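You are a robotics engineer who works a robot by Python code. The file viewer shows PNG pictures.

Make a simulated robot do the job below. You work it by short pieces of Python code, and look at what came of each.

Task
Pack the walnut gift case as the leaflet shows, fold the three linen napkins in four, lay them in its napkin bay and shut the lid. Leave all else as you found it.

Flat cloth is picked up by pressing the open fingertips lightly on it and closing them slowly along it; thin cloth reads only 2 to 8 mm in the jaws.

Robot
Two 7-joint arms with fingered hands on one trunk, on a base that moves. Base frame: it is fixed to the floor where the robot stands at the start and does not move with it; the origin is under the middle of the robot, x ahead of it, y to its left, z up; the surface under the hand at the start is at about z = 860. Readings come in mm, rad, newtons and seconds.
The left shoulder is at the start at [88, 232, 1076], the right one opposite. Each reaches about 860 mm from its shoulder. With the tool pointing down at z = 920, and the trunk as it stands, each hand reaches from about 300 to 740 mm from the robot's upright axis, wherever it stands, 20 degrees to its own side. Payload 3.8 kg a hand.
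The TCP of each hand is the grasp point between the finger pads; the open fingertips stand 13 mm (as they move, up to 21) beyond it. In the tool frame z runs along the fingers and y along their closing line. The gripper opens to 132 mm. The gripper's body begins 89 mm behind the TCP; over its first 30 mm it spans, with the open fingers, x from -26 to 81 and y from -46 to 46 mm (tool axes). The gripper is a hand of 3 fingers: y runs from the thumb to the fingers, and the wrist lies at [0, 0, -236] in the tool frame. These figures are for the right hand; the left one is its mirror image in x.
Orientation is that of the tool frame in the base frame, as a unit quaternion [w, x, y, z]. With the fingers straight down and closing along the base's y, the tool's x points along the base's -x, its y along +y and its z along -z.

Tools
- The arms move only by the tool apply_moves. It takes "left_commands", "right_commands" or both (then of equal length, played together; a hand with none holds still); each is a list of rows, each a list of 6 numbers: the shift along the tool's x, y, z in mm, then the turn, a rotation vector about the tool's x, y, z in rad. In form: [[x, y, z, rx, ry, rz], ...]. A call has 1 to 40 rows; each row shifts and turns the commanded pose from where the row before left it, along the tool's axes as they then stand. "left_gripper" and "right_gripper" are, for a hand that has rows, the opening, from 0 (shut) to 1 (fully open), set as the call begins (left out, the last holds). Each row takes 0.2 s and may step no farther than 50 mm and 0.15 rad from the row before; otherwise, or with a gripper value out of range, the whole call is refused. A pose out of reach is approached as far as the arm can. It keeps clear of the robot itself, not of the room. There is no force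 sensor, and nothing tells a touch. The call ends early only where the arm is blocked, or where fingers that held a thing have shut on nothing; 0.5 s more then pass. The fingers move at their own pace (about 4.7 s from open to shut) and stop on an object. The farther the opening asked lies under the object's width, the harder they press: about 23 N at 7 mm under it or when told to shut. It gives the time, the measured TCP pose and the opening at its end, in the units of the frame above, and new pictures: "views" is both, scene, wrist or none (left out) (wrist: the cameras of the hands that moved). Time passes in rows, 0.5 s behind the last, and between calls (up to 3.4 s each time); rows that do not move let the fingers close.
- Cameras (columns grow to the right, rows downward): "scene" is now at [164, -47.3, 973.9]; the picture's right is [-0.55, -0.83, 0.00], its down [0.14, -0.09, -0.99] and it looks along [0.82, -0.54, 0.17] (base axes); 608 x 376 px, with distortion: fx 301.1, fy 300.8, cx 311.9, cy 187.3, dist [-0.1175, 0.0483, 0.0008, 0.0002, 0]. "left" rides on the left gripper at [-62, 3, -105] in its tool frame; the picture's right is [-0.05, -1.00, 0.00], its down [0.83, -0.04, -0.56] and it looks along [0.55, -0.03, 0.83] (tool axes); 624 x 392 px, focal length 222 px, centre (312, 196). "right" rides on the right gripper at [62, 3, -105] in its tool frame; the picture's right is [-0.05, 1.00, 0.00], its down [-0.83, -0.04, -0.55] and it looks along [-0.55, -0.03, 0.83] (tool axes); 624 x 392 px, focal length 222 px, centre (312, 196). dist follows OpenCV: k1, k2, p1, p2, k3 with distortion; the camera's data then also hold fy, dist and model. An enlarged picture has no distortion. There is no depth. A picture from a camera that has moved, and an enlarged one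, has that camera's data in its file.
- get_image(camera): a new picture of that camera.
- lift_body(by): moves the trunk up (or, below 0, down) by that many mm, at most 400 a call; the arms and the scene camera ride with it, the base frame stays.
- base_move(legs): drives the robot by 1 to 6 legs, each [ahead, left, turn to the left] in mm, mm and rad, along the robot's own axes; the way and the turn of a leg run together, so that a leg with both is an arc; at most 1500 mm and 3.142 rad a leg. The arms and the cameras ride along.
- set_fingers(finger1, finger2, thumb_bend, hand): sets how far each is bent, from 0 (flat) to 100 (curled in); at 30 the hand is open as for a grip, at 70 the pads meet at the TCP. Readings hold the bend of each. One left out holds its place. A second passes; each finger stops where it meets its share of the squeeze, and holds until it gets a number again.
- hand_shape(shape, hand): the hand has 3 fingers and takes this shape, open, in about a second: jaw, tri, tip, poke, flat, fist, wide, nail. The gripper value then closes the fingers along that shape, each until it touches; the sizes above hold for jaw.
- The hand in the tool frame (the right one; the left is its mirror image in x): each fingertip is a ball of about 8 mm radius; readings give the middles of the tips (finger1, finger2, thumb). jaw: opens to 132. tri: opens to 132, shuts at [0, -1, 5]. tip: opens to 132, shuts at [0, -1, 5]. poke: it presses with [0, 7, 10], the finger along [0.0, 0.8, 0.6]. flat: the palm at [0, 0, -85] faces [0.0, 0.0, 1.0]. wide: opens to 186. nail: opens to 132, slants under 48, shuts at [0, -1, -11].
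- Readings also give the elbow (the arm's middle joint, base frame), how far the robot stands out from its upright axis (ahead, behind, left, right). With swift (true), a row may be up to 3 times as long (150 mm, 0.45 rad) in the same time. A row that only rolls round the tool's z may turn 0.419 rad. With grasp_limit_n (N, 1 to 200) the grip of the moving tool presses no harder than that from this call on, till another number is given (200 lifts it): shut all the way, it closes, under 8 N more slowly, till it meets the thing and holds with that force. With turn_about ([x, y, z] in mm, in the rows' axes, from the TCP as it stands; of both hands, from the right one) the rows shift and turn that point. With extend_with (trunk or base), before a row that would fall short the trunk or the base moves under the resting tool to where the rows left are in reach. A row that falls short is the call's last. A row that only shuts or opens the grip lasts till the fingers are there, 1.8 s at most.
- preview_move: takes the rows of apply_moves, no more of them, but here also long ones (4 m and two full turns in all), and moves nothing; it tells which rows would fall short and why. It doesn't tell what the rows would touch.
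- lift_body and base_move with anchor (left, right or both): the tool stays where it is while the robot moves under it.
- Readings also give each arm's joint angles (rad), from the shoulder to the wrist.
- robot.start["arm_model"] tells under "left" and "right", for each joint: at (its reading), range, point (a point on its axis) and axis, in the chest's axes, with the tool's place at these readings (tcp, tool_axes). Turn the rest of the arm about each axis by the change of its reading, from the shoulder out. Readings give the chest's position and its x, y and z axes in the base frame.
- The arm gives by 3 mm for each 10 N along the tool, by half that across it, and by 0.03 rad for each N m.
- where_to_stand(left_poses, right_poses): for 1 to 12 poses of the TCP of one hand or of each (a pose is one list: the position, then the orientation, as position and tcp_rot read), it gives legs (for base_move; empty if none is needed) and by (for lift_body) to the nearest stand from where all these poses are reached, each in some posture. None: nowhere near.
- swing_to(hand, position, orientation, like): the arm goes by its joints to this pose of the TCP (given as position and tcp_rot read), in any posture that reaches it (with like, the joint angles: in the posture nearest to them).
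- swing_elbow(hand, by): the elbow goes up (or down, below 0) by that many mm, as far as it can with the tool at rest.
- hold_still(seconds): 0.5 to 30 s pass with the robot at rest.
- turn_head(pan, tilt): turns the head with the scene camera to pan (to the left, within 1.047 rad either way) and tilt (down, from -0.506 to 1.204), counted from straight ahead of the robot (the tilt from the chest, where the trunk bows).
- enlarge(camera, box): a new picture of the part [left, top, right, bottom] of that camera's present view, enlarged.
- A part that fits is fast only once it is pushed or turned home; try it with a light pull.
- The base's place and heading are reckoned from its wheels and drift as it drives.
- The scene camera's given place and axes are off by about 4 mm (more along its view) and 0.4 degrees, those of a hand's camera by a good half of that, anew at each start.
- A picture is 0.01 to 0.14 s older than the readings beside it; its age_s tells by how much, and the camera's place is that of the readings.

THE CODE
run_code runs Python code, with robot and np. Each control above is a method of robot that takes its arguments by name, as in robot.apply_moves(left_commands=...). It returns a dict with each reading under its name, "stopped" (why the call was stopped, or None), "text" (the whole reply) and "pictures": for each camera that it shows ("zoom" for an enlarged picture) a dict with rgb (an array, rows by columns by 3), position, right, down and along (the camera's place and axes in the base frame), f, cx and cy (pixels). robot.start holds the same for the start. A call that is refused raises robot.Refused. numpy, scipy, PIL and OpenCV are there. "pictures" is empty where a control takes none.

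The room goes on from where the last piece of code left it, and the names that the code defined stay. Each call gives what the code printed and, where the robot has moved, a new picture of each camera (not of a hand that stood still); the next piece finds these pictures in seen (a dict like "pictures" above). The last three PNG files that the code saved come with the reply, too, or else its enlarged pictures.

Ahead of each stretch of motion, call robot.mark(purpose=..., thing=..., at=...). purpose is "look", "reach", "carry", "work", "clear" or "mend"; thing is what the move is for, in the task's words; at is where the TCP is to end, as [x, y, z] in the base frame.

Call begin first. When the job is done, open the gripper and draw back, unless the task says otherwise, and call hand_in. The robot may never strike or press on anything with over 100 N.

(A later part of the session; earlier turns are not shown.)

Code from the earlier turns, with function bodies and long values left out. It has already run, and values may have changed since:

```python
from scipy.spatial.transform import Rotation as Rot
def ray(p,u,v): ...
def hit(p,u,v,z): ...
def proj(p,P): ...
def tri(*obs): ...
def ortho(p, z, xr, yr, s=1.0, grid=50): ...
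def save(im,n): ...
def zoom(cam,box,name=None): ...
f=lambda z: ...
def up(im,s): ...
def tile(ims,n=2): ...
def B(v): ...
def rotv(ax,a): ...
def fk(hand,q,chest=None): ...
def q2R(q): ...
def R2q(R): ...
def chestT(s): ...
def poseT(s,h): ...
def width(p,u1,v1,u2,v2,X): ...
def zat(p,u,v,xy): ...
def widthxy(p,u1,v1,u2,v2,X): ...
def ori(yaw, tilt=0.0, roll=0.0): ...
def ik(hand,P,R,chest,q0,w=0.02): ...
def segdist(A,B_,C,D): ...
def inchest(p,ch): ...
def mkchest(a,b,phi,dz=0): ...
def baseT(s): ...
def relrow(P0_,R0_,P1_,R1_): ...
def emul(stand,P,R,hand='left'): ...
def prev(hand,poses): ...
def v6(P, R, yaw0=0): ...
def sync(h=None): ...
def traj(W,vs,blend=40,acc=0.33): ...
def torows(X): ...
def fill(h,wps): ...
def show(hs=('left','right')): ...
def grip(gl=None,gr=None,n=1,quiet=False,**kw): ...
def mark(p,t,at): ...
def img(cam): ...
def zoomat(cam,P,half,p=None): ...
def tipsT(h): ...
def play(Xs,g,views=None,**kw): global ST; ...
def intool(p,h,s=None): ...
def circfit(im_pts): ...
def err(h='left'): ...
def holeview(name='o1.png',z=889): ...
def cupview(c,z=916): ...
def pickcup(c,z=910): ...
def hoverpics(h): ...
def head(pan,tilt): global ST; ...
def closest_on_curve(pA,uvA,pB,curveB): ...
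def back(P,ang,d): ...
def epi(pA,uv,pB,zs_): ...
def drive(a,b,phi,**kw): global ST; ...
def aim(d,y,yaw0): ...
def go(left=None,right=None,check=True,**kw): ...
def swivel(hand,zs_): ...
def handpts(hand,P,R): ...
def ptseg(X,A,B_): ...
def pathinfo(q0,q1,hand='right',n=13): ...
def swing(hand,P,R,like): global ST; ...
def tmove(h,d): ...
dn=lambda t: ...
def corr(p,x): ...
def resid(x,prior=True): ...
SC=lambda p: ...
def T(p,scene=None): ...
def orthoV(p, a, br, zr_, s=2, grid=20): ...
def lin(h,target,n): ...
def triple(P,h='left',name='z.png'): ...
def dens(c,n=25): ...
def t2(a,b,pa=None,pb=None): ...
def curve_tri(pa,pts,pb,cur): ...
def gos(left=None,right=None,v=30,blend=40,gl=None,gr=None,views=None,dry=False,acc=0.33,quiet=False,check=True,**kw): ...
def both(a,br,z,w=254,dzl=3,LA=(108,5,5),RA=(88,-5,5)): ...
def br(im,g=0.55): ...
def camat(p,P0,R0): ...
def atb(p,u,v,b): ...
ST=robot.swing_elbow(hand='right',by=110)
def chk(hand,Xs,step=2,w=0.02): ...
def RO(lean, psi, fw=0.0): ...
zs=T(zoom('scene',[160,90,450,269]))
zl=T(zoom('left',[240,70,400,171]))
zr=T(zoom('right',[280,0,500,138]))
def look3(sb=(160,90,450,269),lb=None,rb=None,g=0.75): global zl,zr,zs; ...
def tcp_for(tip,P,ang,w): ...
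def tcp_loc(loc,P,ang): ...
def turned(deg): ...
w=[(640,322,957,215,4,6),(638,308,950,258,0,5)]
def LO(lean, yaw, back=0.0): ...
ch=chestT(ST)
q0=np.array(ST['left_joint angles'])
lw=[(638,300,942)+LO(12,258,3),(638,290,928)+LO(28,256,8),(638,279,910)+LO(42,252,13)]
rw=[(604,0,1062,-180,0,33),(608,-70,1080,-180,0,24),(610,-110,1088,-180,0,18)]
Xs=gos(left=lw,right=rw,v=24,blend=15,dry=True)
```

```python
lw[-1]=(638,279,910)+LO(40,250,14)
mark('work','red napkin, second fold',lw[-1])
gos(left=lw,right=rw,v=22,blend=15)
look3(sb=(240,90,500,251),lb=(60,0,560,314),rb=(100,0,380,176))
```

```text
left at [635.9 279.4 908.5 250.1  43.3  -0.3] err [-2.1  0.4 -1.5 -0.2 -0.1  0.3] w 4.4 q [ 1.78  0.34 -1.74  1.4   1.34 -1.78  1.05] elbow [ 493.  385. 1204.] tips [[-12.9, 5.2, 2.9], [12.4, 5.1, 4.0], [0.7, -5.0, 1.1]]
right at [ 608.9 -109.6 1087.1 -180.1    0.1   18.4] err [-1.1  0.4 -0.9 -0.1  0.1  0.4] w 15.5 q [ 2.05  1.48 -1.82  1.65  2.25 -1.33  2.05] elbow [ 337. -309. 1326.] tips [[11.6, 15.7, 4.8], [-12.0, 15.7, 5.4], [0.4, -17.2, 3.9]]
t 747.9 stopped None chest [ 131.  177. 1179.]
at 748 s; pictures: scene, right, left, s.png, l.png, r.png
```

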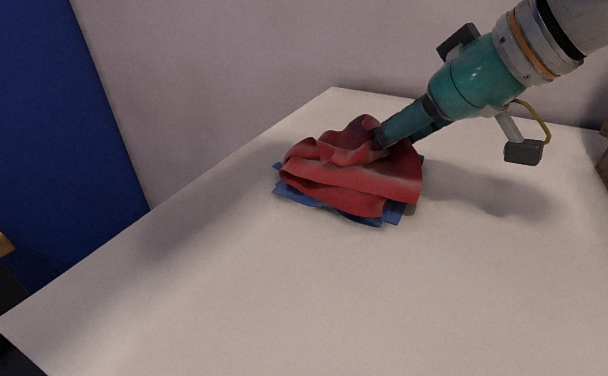

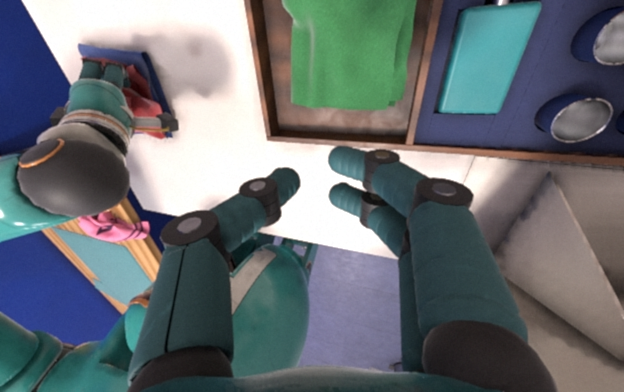

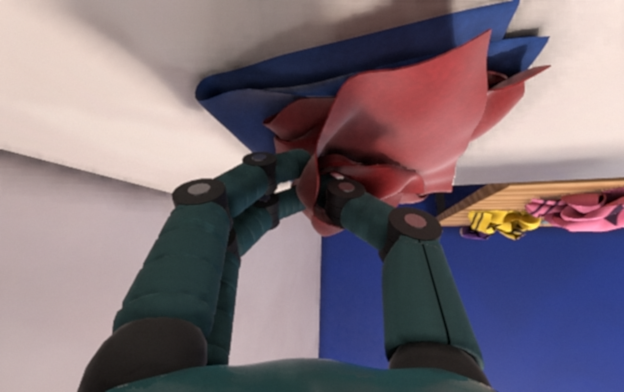

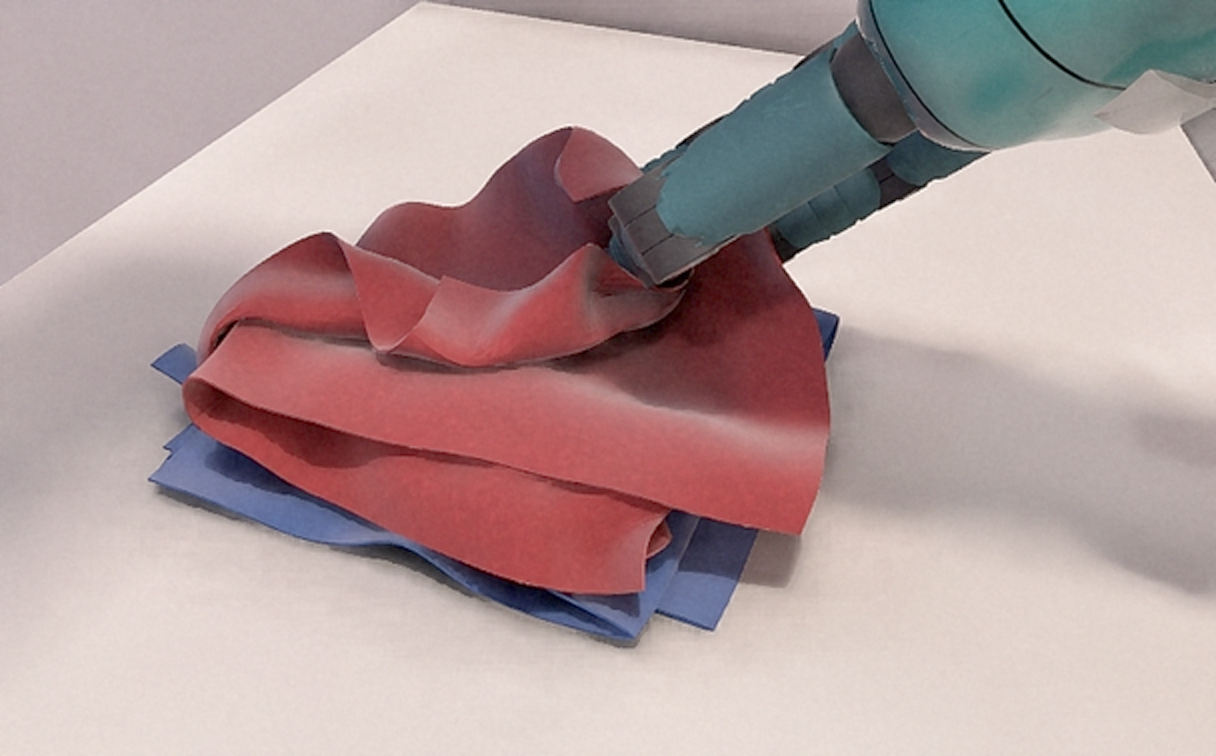

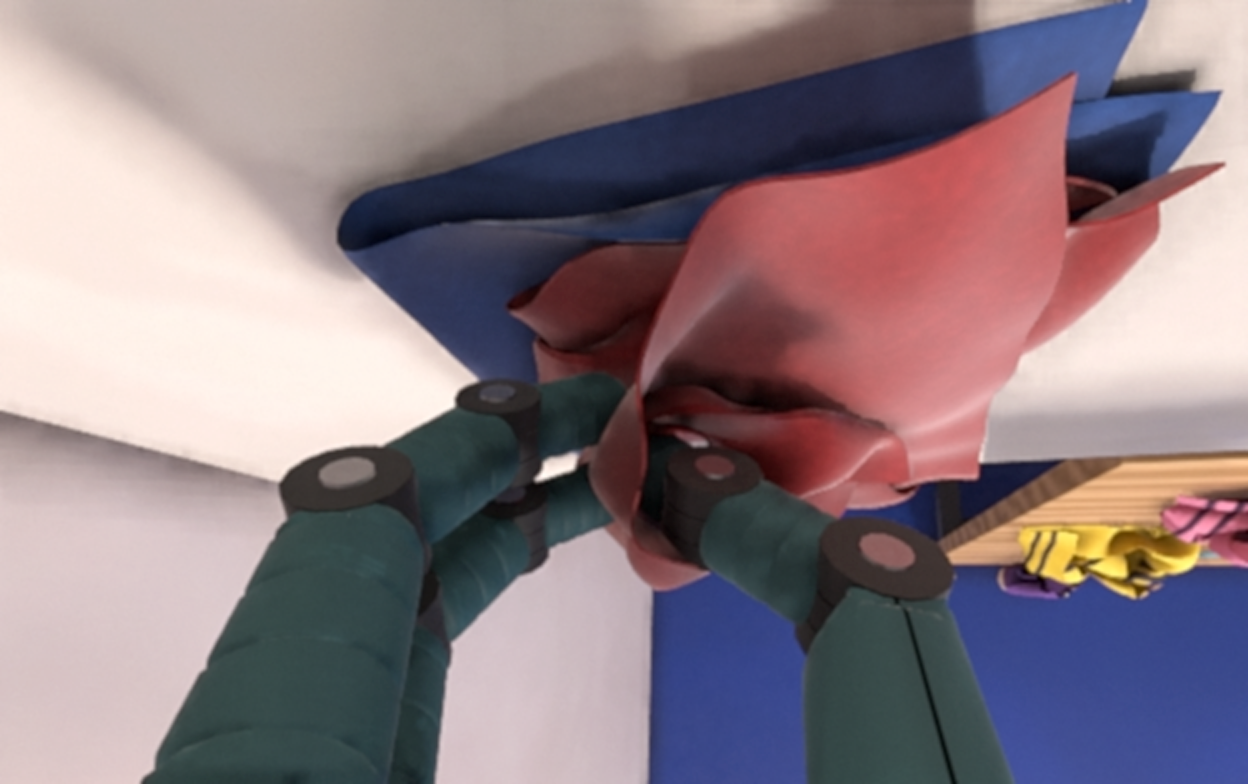

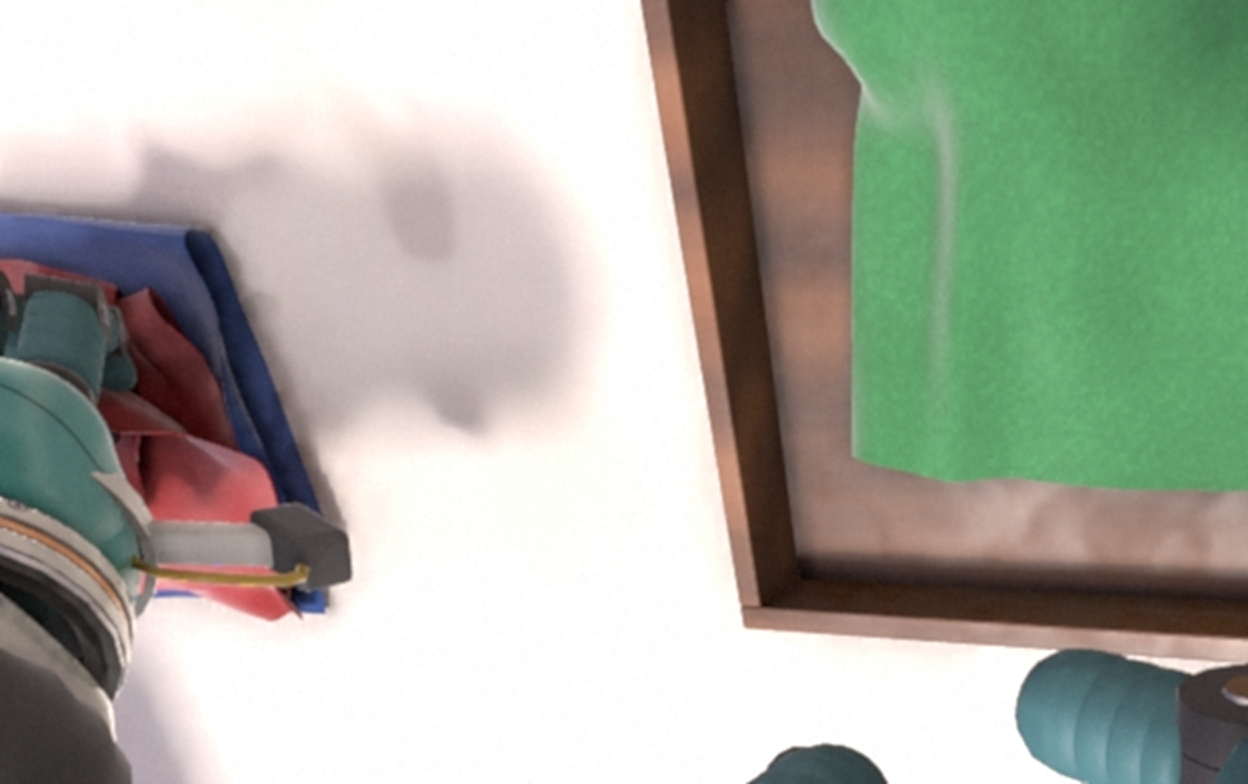

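```python
lw=[(639,280,912)+LO(40,195,12)]
Xs=gos(left=lw,v=26,blend=15,dry=True); chk('left',Xs['left'],4)
gos(left=lw,v=26,blend=15)
look3(sb=(240,90,500,251),lb=(60,0,560,314),rb=(50,10,210,110))
```

```text
13 rows: every row is in reach
left 
[638. 279. 910. 250.  43.  -1.] [ 1.78  0.34 -1.74  1.39  1.33 -1.78  1.05] 0.0 elbow [ 493.  385. 1205.] leaf 400
[638. 279. 911. 230.  41.  14.] [ 1.79  0.34 -1.75  1.39  1.35 -1.77  0.78] 0.0 elbow [ 493.  385. 1208.] leaf 401
[639. 280. 911. 206.  33.  28.] [ 1.8   0.34 -1.76  1.38  1.38 -1.76  0.42] 0.0 elbow [ 492.  383. 1211.] leaf 402
[639. 280. 912. 189.  22.  37.] [ 1.81  0.34 -1.78  1.36  1.4  -1.75  0.08] 0.0 elbow [ 492.  381. 1214.] leaf 403
[639. 280. 912. 188.  22.  38.] [ 1.81  0.34 -1.78  1.36  1.4  -1.75  0.06] 0.0 elbow [ 492.  380. 1214.] leaf 403
left at [636.4 279.9 910.4 187.6  21.3  37.8] err [-2.6 -0.1 -1.6  0.  -0.3  0.2] w 4.4 q [ 1.82  0.33 -1.78  1.36  1.41 -1.75  0.06] elbow [ 492.  378. 1213.] tips [[-12.9, 5.2, 2.9], [12.4, 5.1, 4.0], [0.7, -5.0, 1.1]]
t 750.8 stopped None chest [ 131.  177. 1179.]
at 752 s; pictures: scene, left, s.png, l.png, r.png
```

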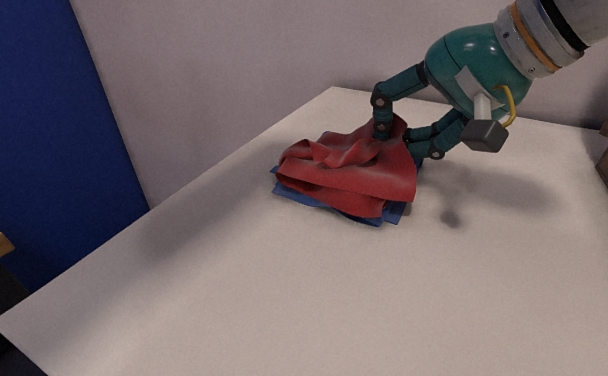

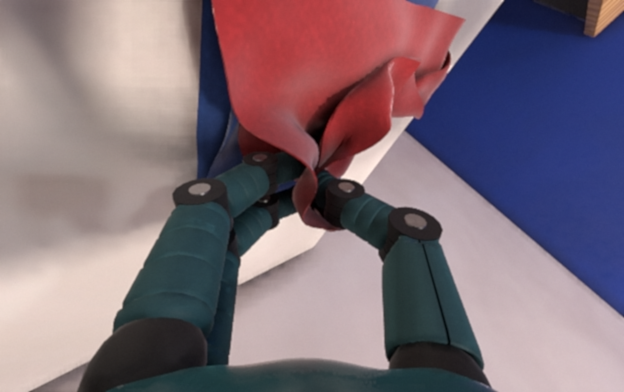

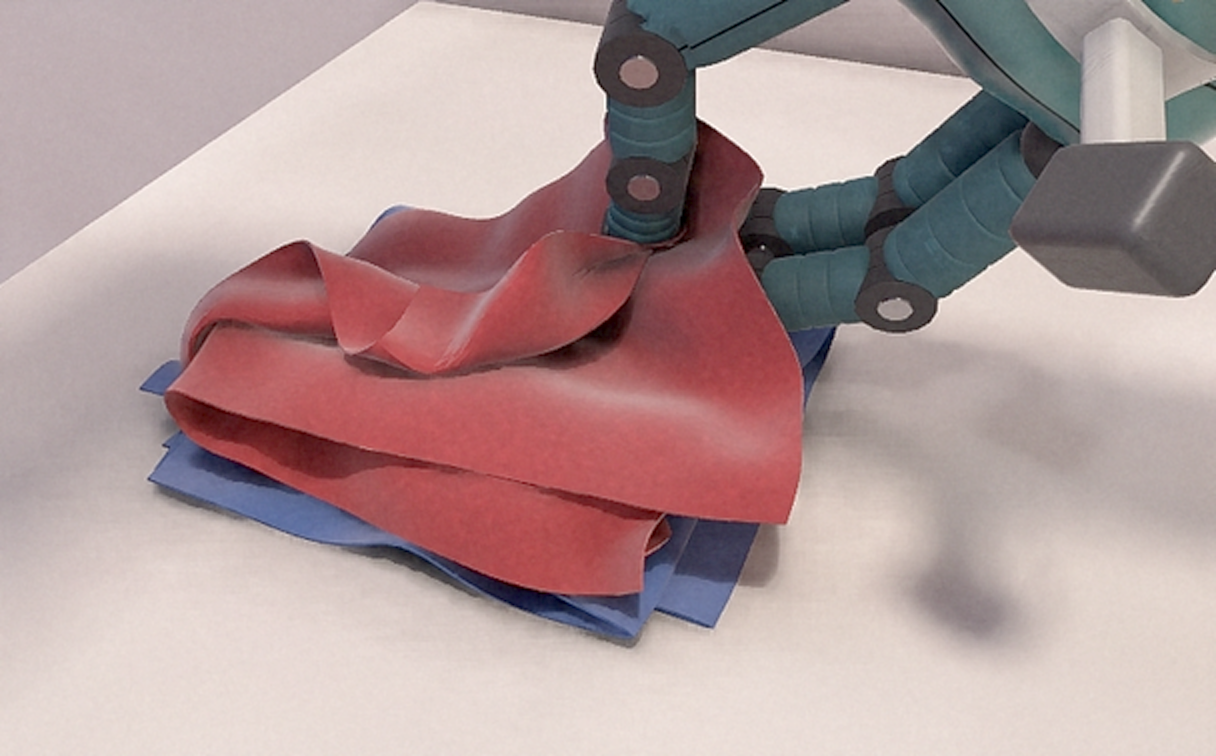

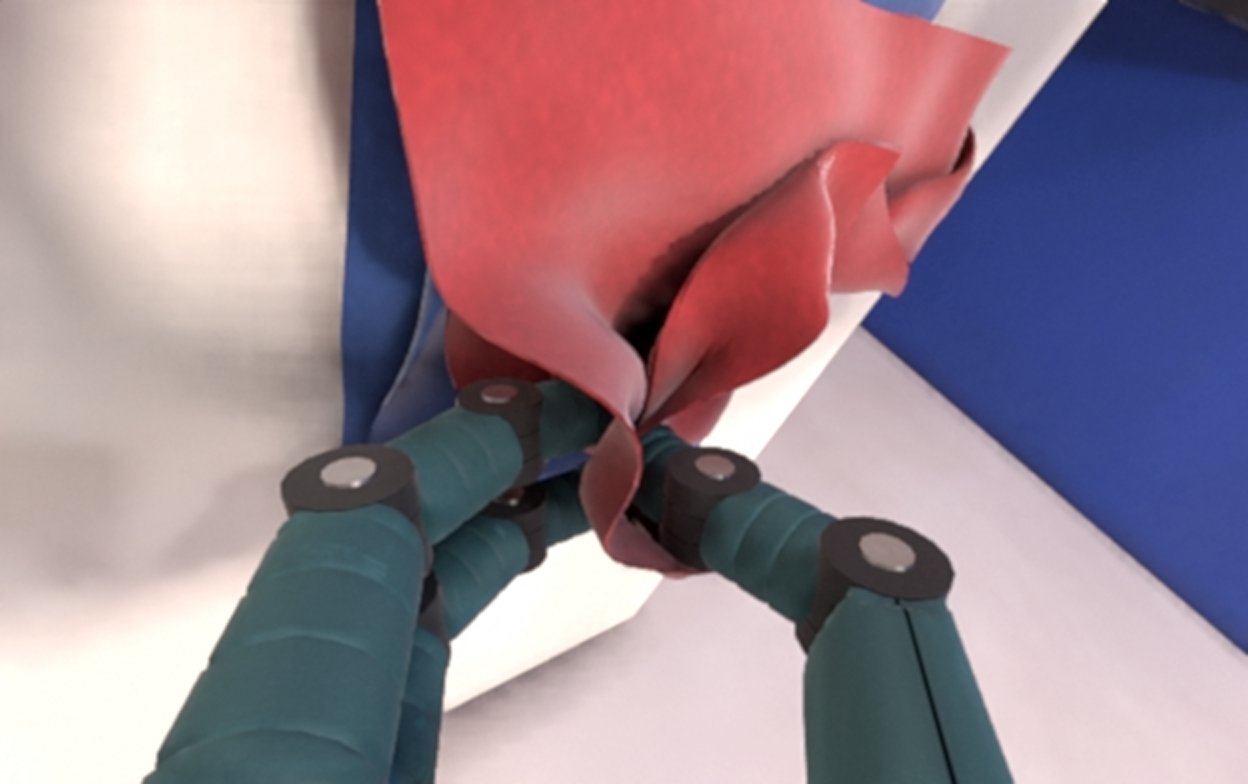

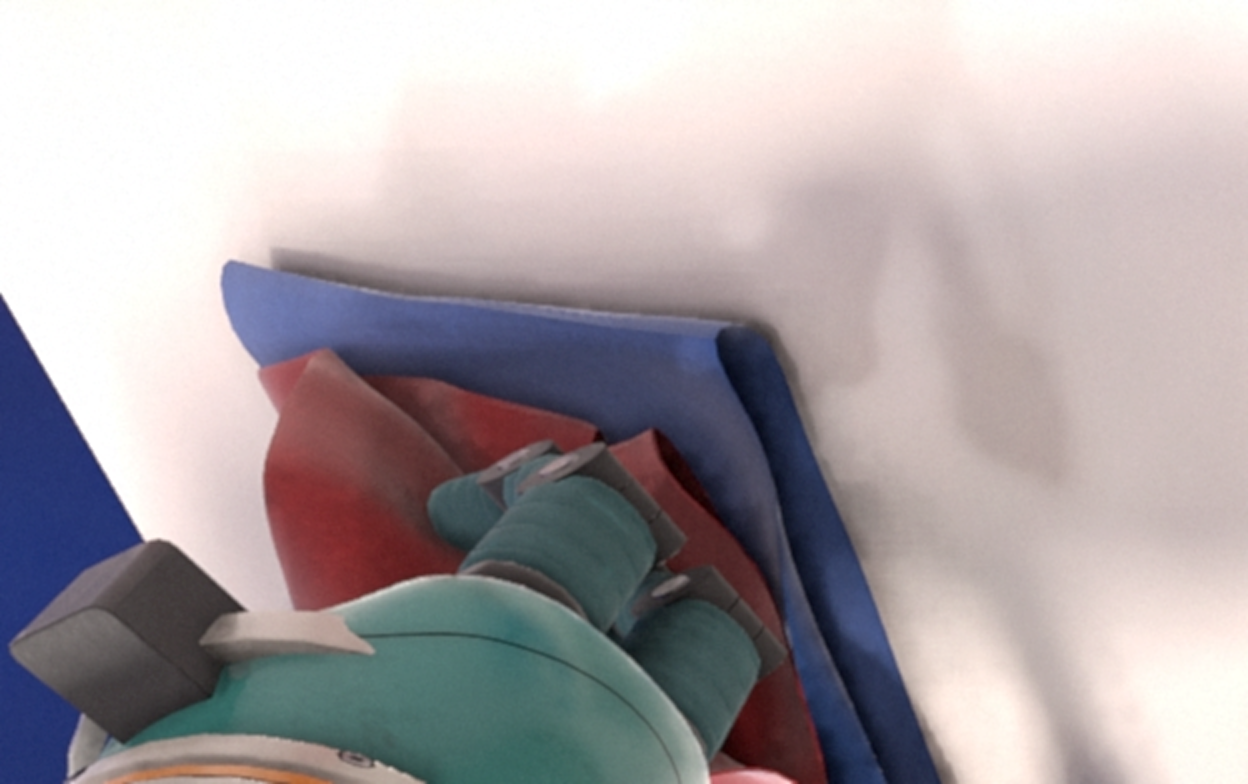

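```python
A7=LO(36,195,12)
mark('clear','red napkin',(620,250,975))
play({'left':lin('left',(641,268,921)+A7,6)},{'left':32})
gos(left=[(638,240,928)+LO(32,195,10),(625,240,965)+LO(15,190,5),(605,275,985,185,0,0)],v=20,blend=14)
look3(sb=(240,90,460,226),lb=(130,40,470,254),rb=(50,10,210,110))
```

```text
left at [602.6 274.6 983.7 185.   -0.1   0.3] err [-2.4 -0.4 -1.3 -0.  -0.1  0.3] w 32.2 q [ 1.73  0.84 -1.39  1.69  1.71 -1.49 -0.29] elbow [ 465.  538. 1242.] tips [[-12.2, 23.7, 4.4], [11.8, 24.7, 4.5], [0.5, -24.7, 3.9]]
t 756.6 stopped None chest [ 131.  177. 1179.]
at 757 s; pictures: scene, left, s.png, l.png, r.png
```

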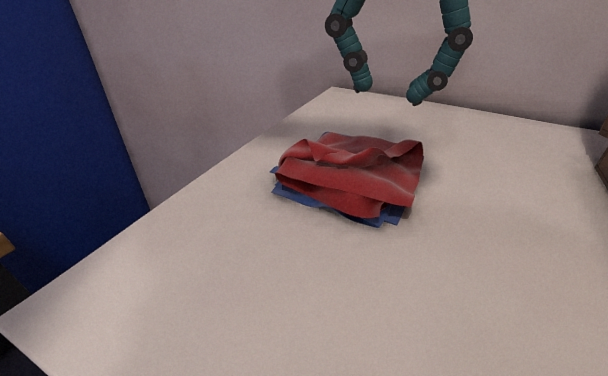

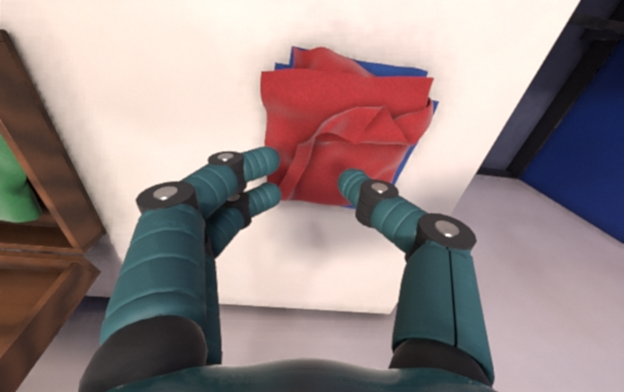

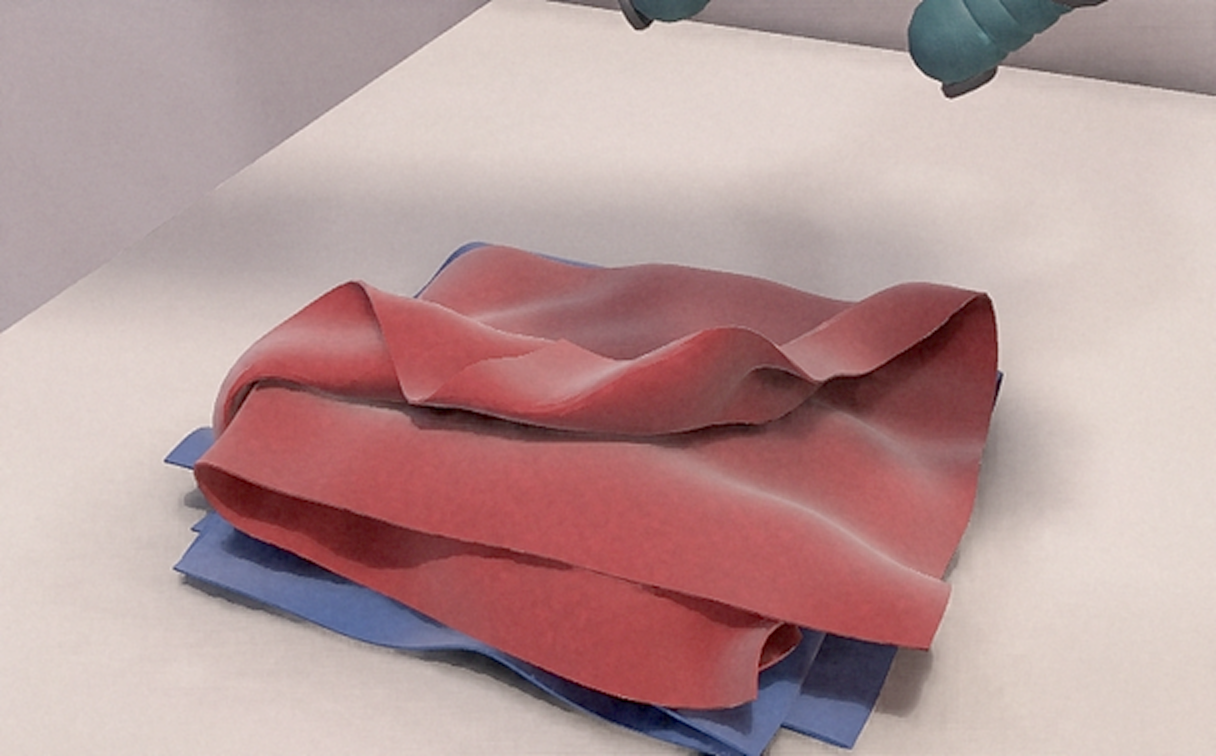

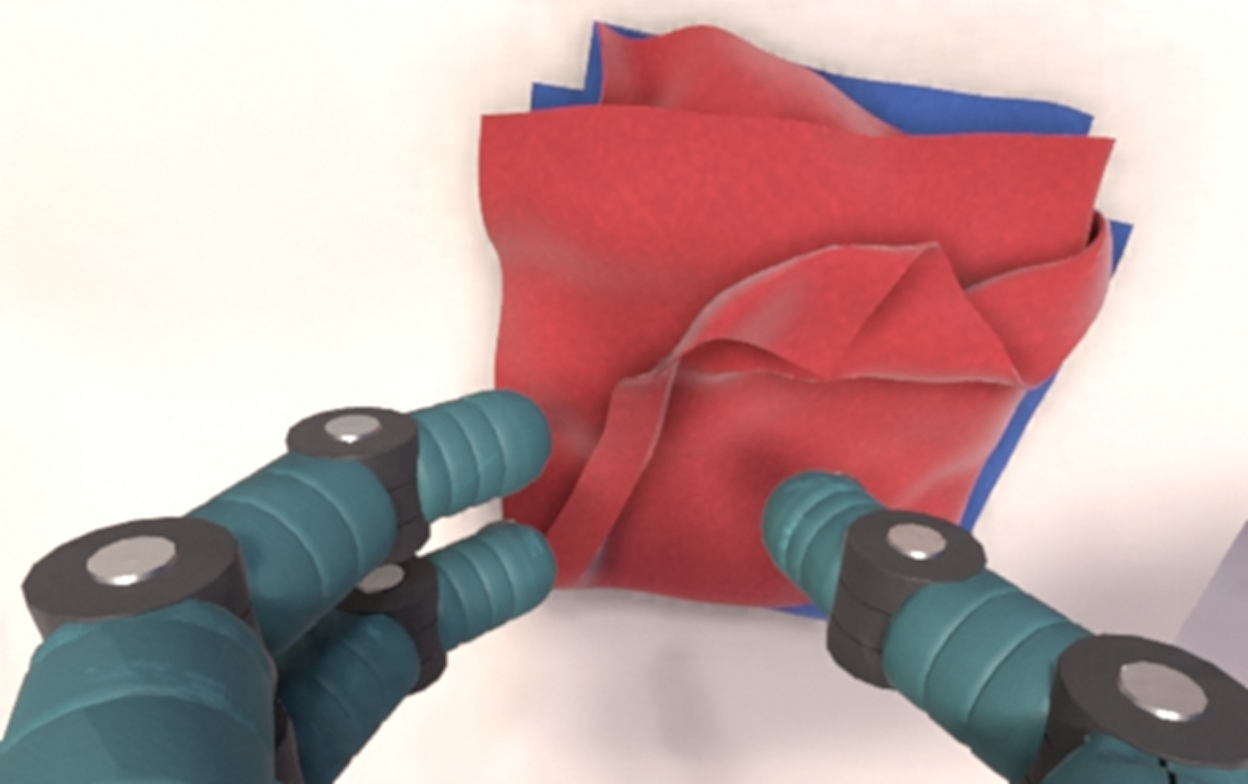

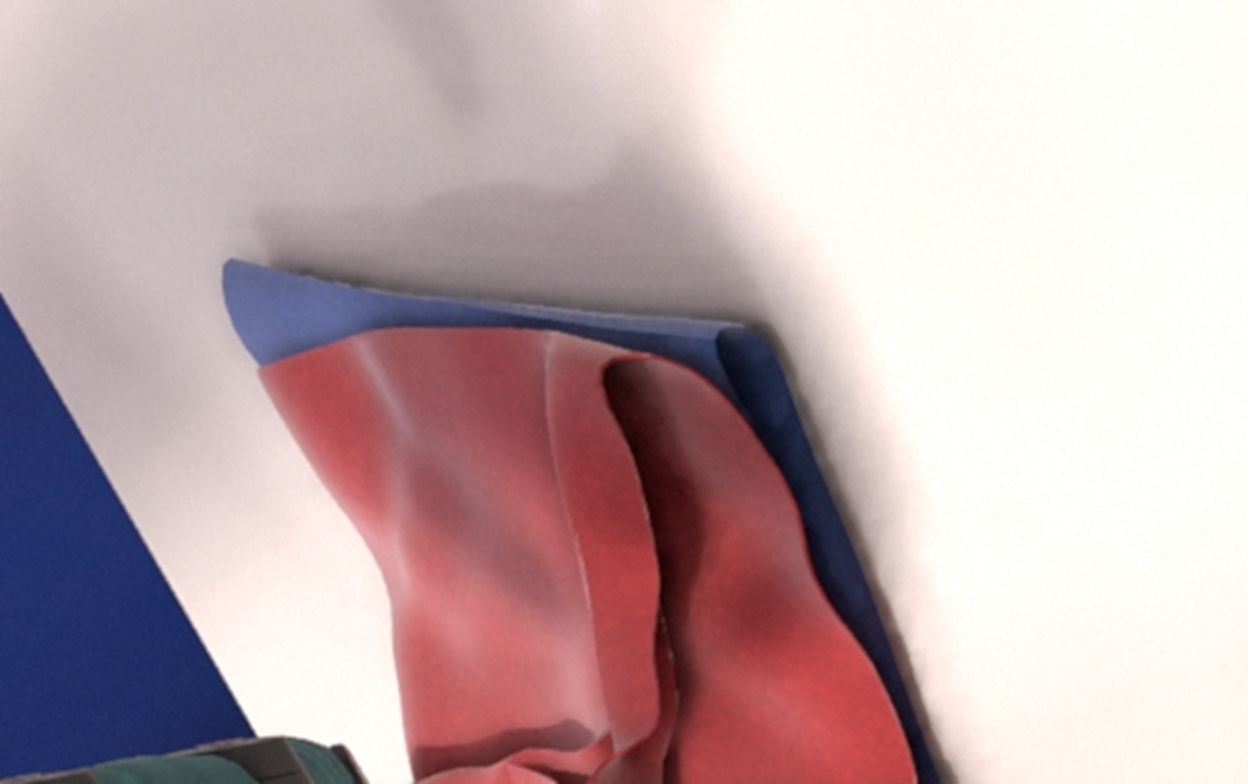

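```python
z1=T(zoom('scene',[272,130,392,204])); save(br(up(z1['rgb'],2),0.6),'s.png')
z2=T(zoom('left',[290,90,440,184])); save(br(up(z2['rgb'],2),0.8),'l.png')
z3=T(zoom('right',[85,55,185,118])); save(br(up(z3['rgb'],2),0.8),'r.png')
```

```text
at 757 s; pictures: s.png, l.png, r.png
```

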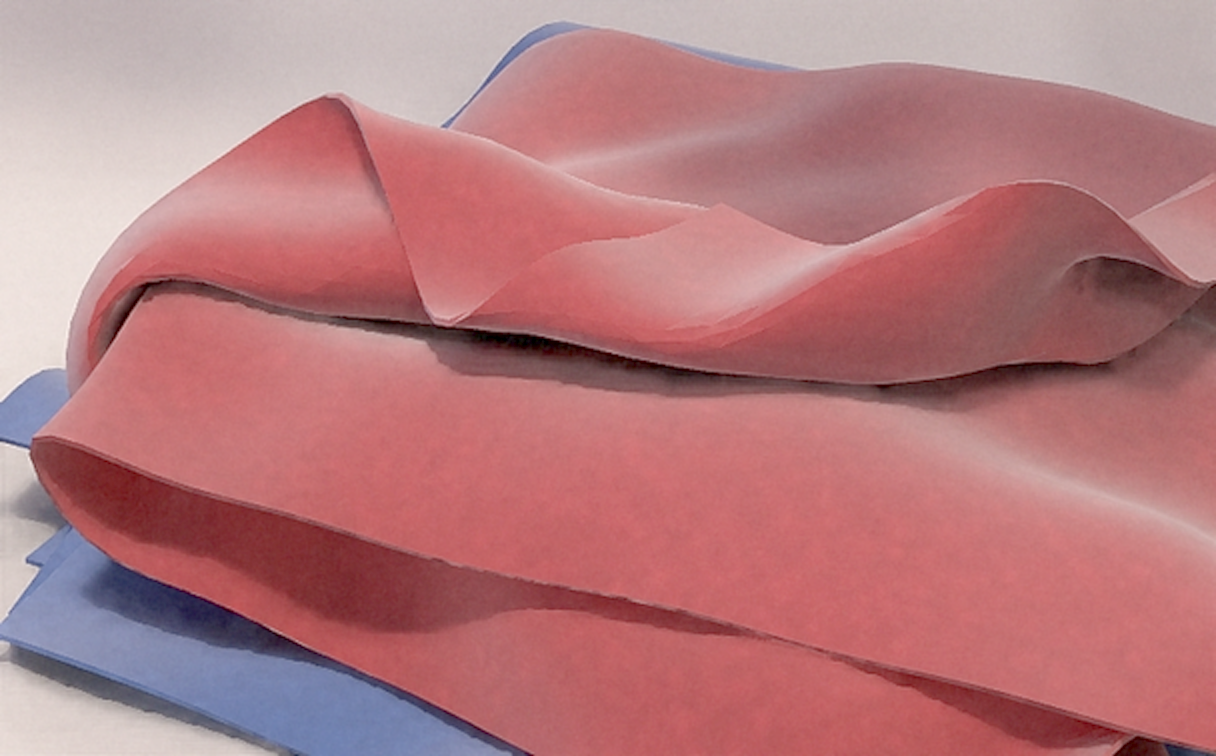

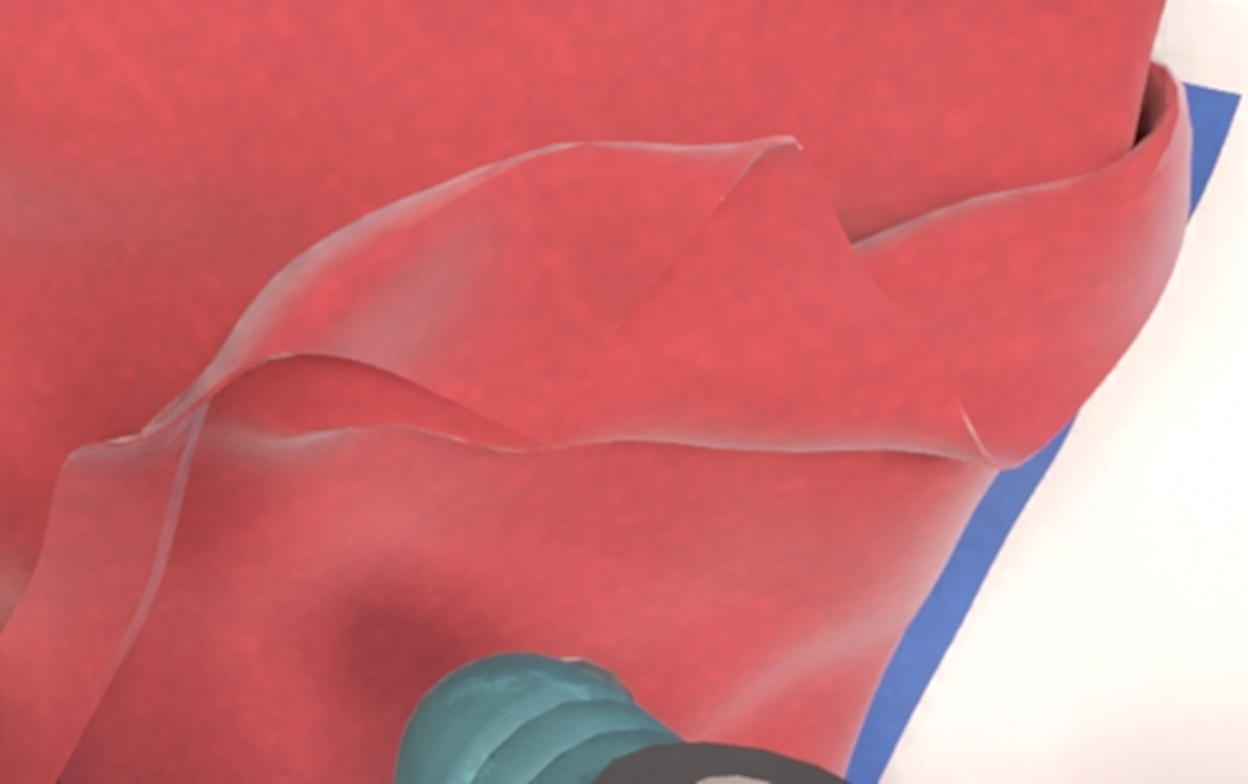

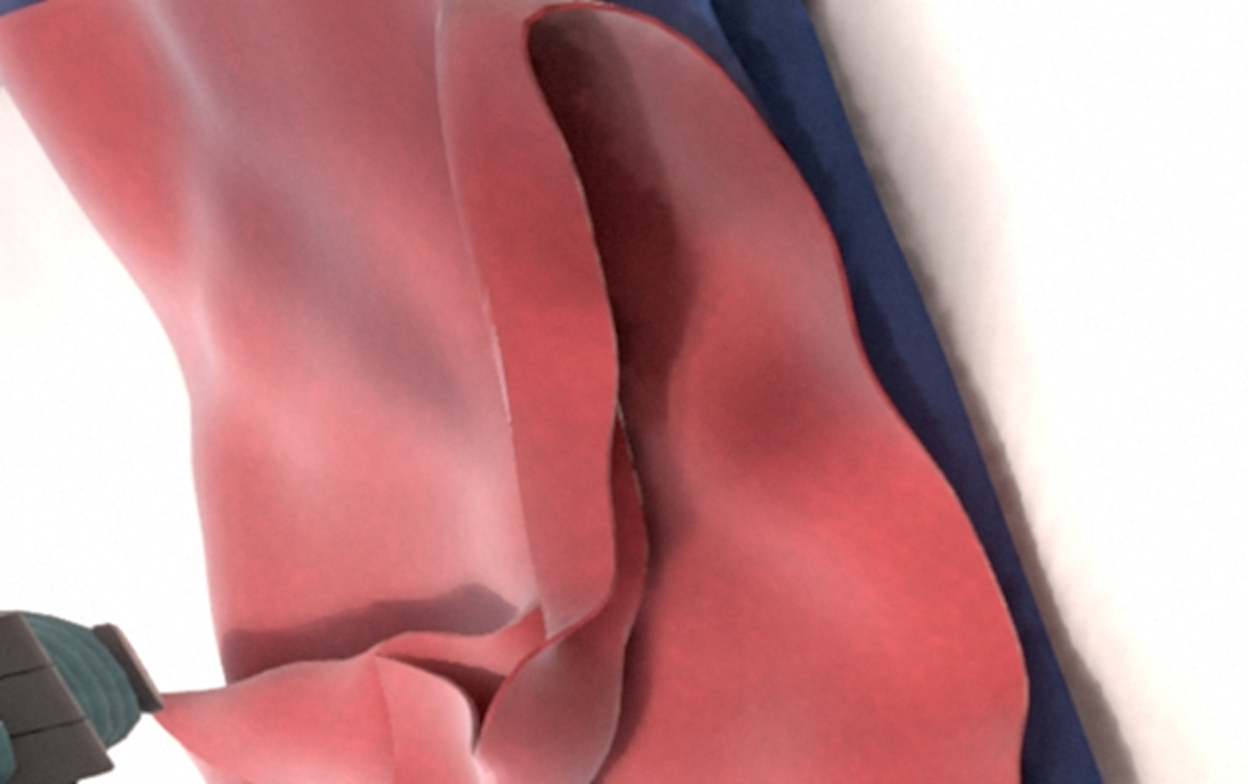

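```python
for nm,a_,b_ in [('C',(722,205),(540,447)),('tuck left',(445,322),(795,138)),('peak',(335,97),(1000,468)),('side arch',(1020,182),(300,355)),('pinch dent',(1195,283),(205,400)),('tuck right',(740,335),(580,145))]:
    print(nm,t2(a_,b_,z1,z2))
print('C s-r',t2((722,205),(378,655),z1,z3),'l-r',t2((540,447),(378,655),z2,z3))
print('side hem'); curve_tri(z1,[(770,232),(830,245),(900,222),(960,195),(1020,182),(1080,190),(1140,235)],z2,[(540,447),(470,410),(400,378),(340,358),(290,355),(245,375),(205,402)])
print('near hem'); curve_tri(z1,[(660,232),(590,242),(540,262),(490,298)],z2,[(540,447),(590,370),(650,285),(720,200),(765,150)])
print('crest 2'); curve_tri(z1,[(400,122),(480,140),(560,172),(640,200)],z2,[(1000,468),(900,450),(760,448),(630,438),(540,448)])
print('D',t2((930,648),(483,117),zs,zl),'A',t2((756,698),(599,22),zs,zl),'spine3',t2((200,465),(1114,140),zs,zl),'blue P',t2((165,461),(1132,226),zs,zl),'blue c',t2((175,568),(1092,117),zs,zl))
print('fold end',t2((988,293),(606,368),zs,zr))
pl=img('left'); save(br(ortho(pl,888,(510,730),(200,420),4),0.8),'o.png')
```

```text
C (array([605.36, 316.67, 901.54]), [1.9, 1.9])
tuck left (array([572.21, 334.23, 899.56]), [2.0, 2.0])
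peak (array([599.24, 361.95, 907.49]), [1.2, 1.2])
side arch (array([594.99, 284.97, 917.33]), [1.4, 1.4])
pinch dent (array([605.76, 273.  , 903.96]), [6.1, 6.1])
tuck right (array([575.75, 307.86, 904.54]), [2.6, 2.6])
C s-r (array([601.85, 317.84, 904.64]), [1.1, 1.1]) l-r (array([603.08, 312.84, 908.97]), [0.1, 0.1])
side hem
(770, 232) [606. 313. 899.] 0.1
(830, 245) [603. 305. 901.] 0.1
(900, 222) [598. 296. 908.] 0.1
(960, 195) [595. 290. 914.] 0.0
(1020, 182) [596. 284. 917.] 0.0
(1080, 190) [601. 279. 915.] 0.1
(1140, 235) [604. 276. 909.] 3.0
near hem
(660, 232) [589. 319. 906.] 0.0
(590, 242) [579. 323. 909.] 0.0
(540, 262) [573. 326. 909.] 0.0
(490, 298) [573. 330. 903.] 1.5
crest 2
(400, 122) [600. 355. 906.] 0.1
(480, 140) [600. 346. 906.] 0.1
(560, 172) [602. 337. 903.] 0.3
(640, 200) [603. 328. 901.] 0.0
D (array([563.46, 231.  , 882.01]), [1.3, 1.3]) A (array([542.39, 254.93, 877.64]), [1.7, 1.7]) spine3 (array([547.88, 369.29, 888.91]), [1.9, 1.9]) blue P (array([565.7 , 390.29, 873.48]), [2.3, 2.3]) blue c (array([544.56, 374.86, 864.05]), [2.4, 2.4])
fold end (array([674.74, 245.05, 897.22]), [0.5, 0.5])
at 757 s; pictures: o.png
```

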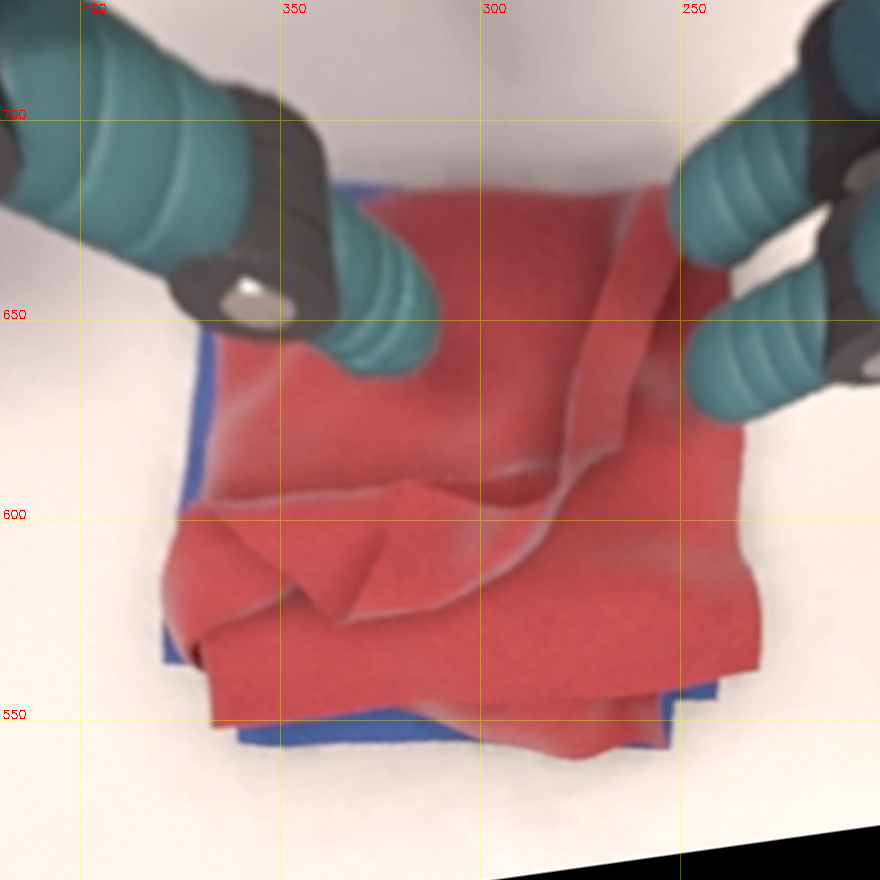

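```python
mark('reach','red napkin, top corner',(594,288,912))
w=[(596,287,945,95,0,0),(594.5,288,925,90,0,0),(594.5,288,912,90,0,0)]
Xs=gos(left=w,v=[32,12,7],blend=8,dry=True); chk('left',Xs['left'],6)
gos(left=w,v=[32,12,7],blend=8,gl=20); print(tipsT('left').round(1))
look3(sb=(285,105,425,192),lb=(220,100,420,226),rb=(70,40,190,115))
```

```text
20 rows: every row is in reach
left 
[605. 275. 985. 185.   0.  -0.] [ 1.73  0.84 -1.38  1.69  1.71 -1.49 -0.3 ] 0.0 elbow [ 465.  539. 1243.] leaf 548
[602. 279. 972. 155.   0.  -0.] [ 1.69  0.85 -1.38  1.71  1.68 -1.48 -0.81] 0.0 elbow [ 465.  544. 1233.] leaf 551
[598. 284. 955. 119.   0.  -0.] [ 1.65  0.86 -1.38  1.73  1.65 -1.46 -1.44] 0.0 elbow [ 463.  549. 1222.] leaf 555
[595. 288. 925.  90.   0.  -0.] [ 1.6   0.85 -1.4   1.75  1.6  -1.42 -1.92] 0.0 elbow [ 463.  553. 1206.] leaf 558
[594. 288. 912.  90.   0.  -0.] [ 1.58  0.84 -1.41  1.74  1.58 -1.4  -1.93] 0.0 elbow [ 463.  552. 1199.] leaf 558
left at [592.1 287.6 910.8  90.1  -0.4  -0.3] err [-2.4 -0.4 -1.2  0.1 -0.4 -0.3] w 20.4 q [ 1.57  0.84 -1.39  1.74  1.56 -1.42 -1.92] elbow [ 464.  552. 1194.] tips [[-11.9, 16.5, 4.8], [12.3, 18.1, 4.9], [0.4, -18.9, 4.2]]
t 760.9 stopped None chest [ 131.  177. 1179.]
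[[575.6 299.5 906.2]
 [574.  275.3 905.9]
 [611.  287.3 906.5]]
at 761 s; pictures: scene, left, s.png, l.png, r.png
```

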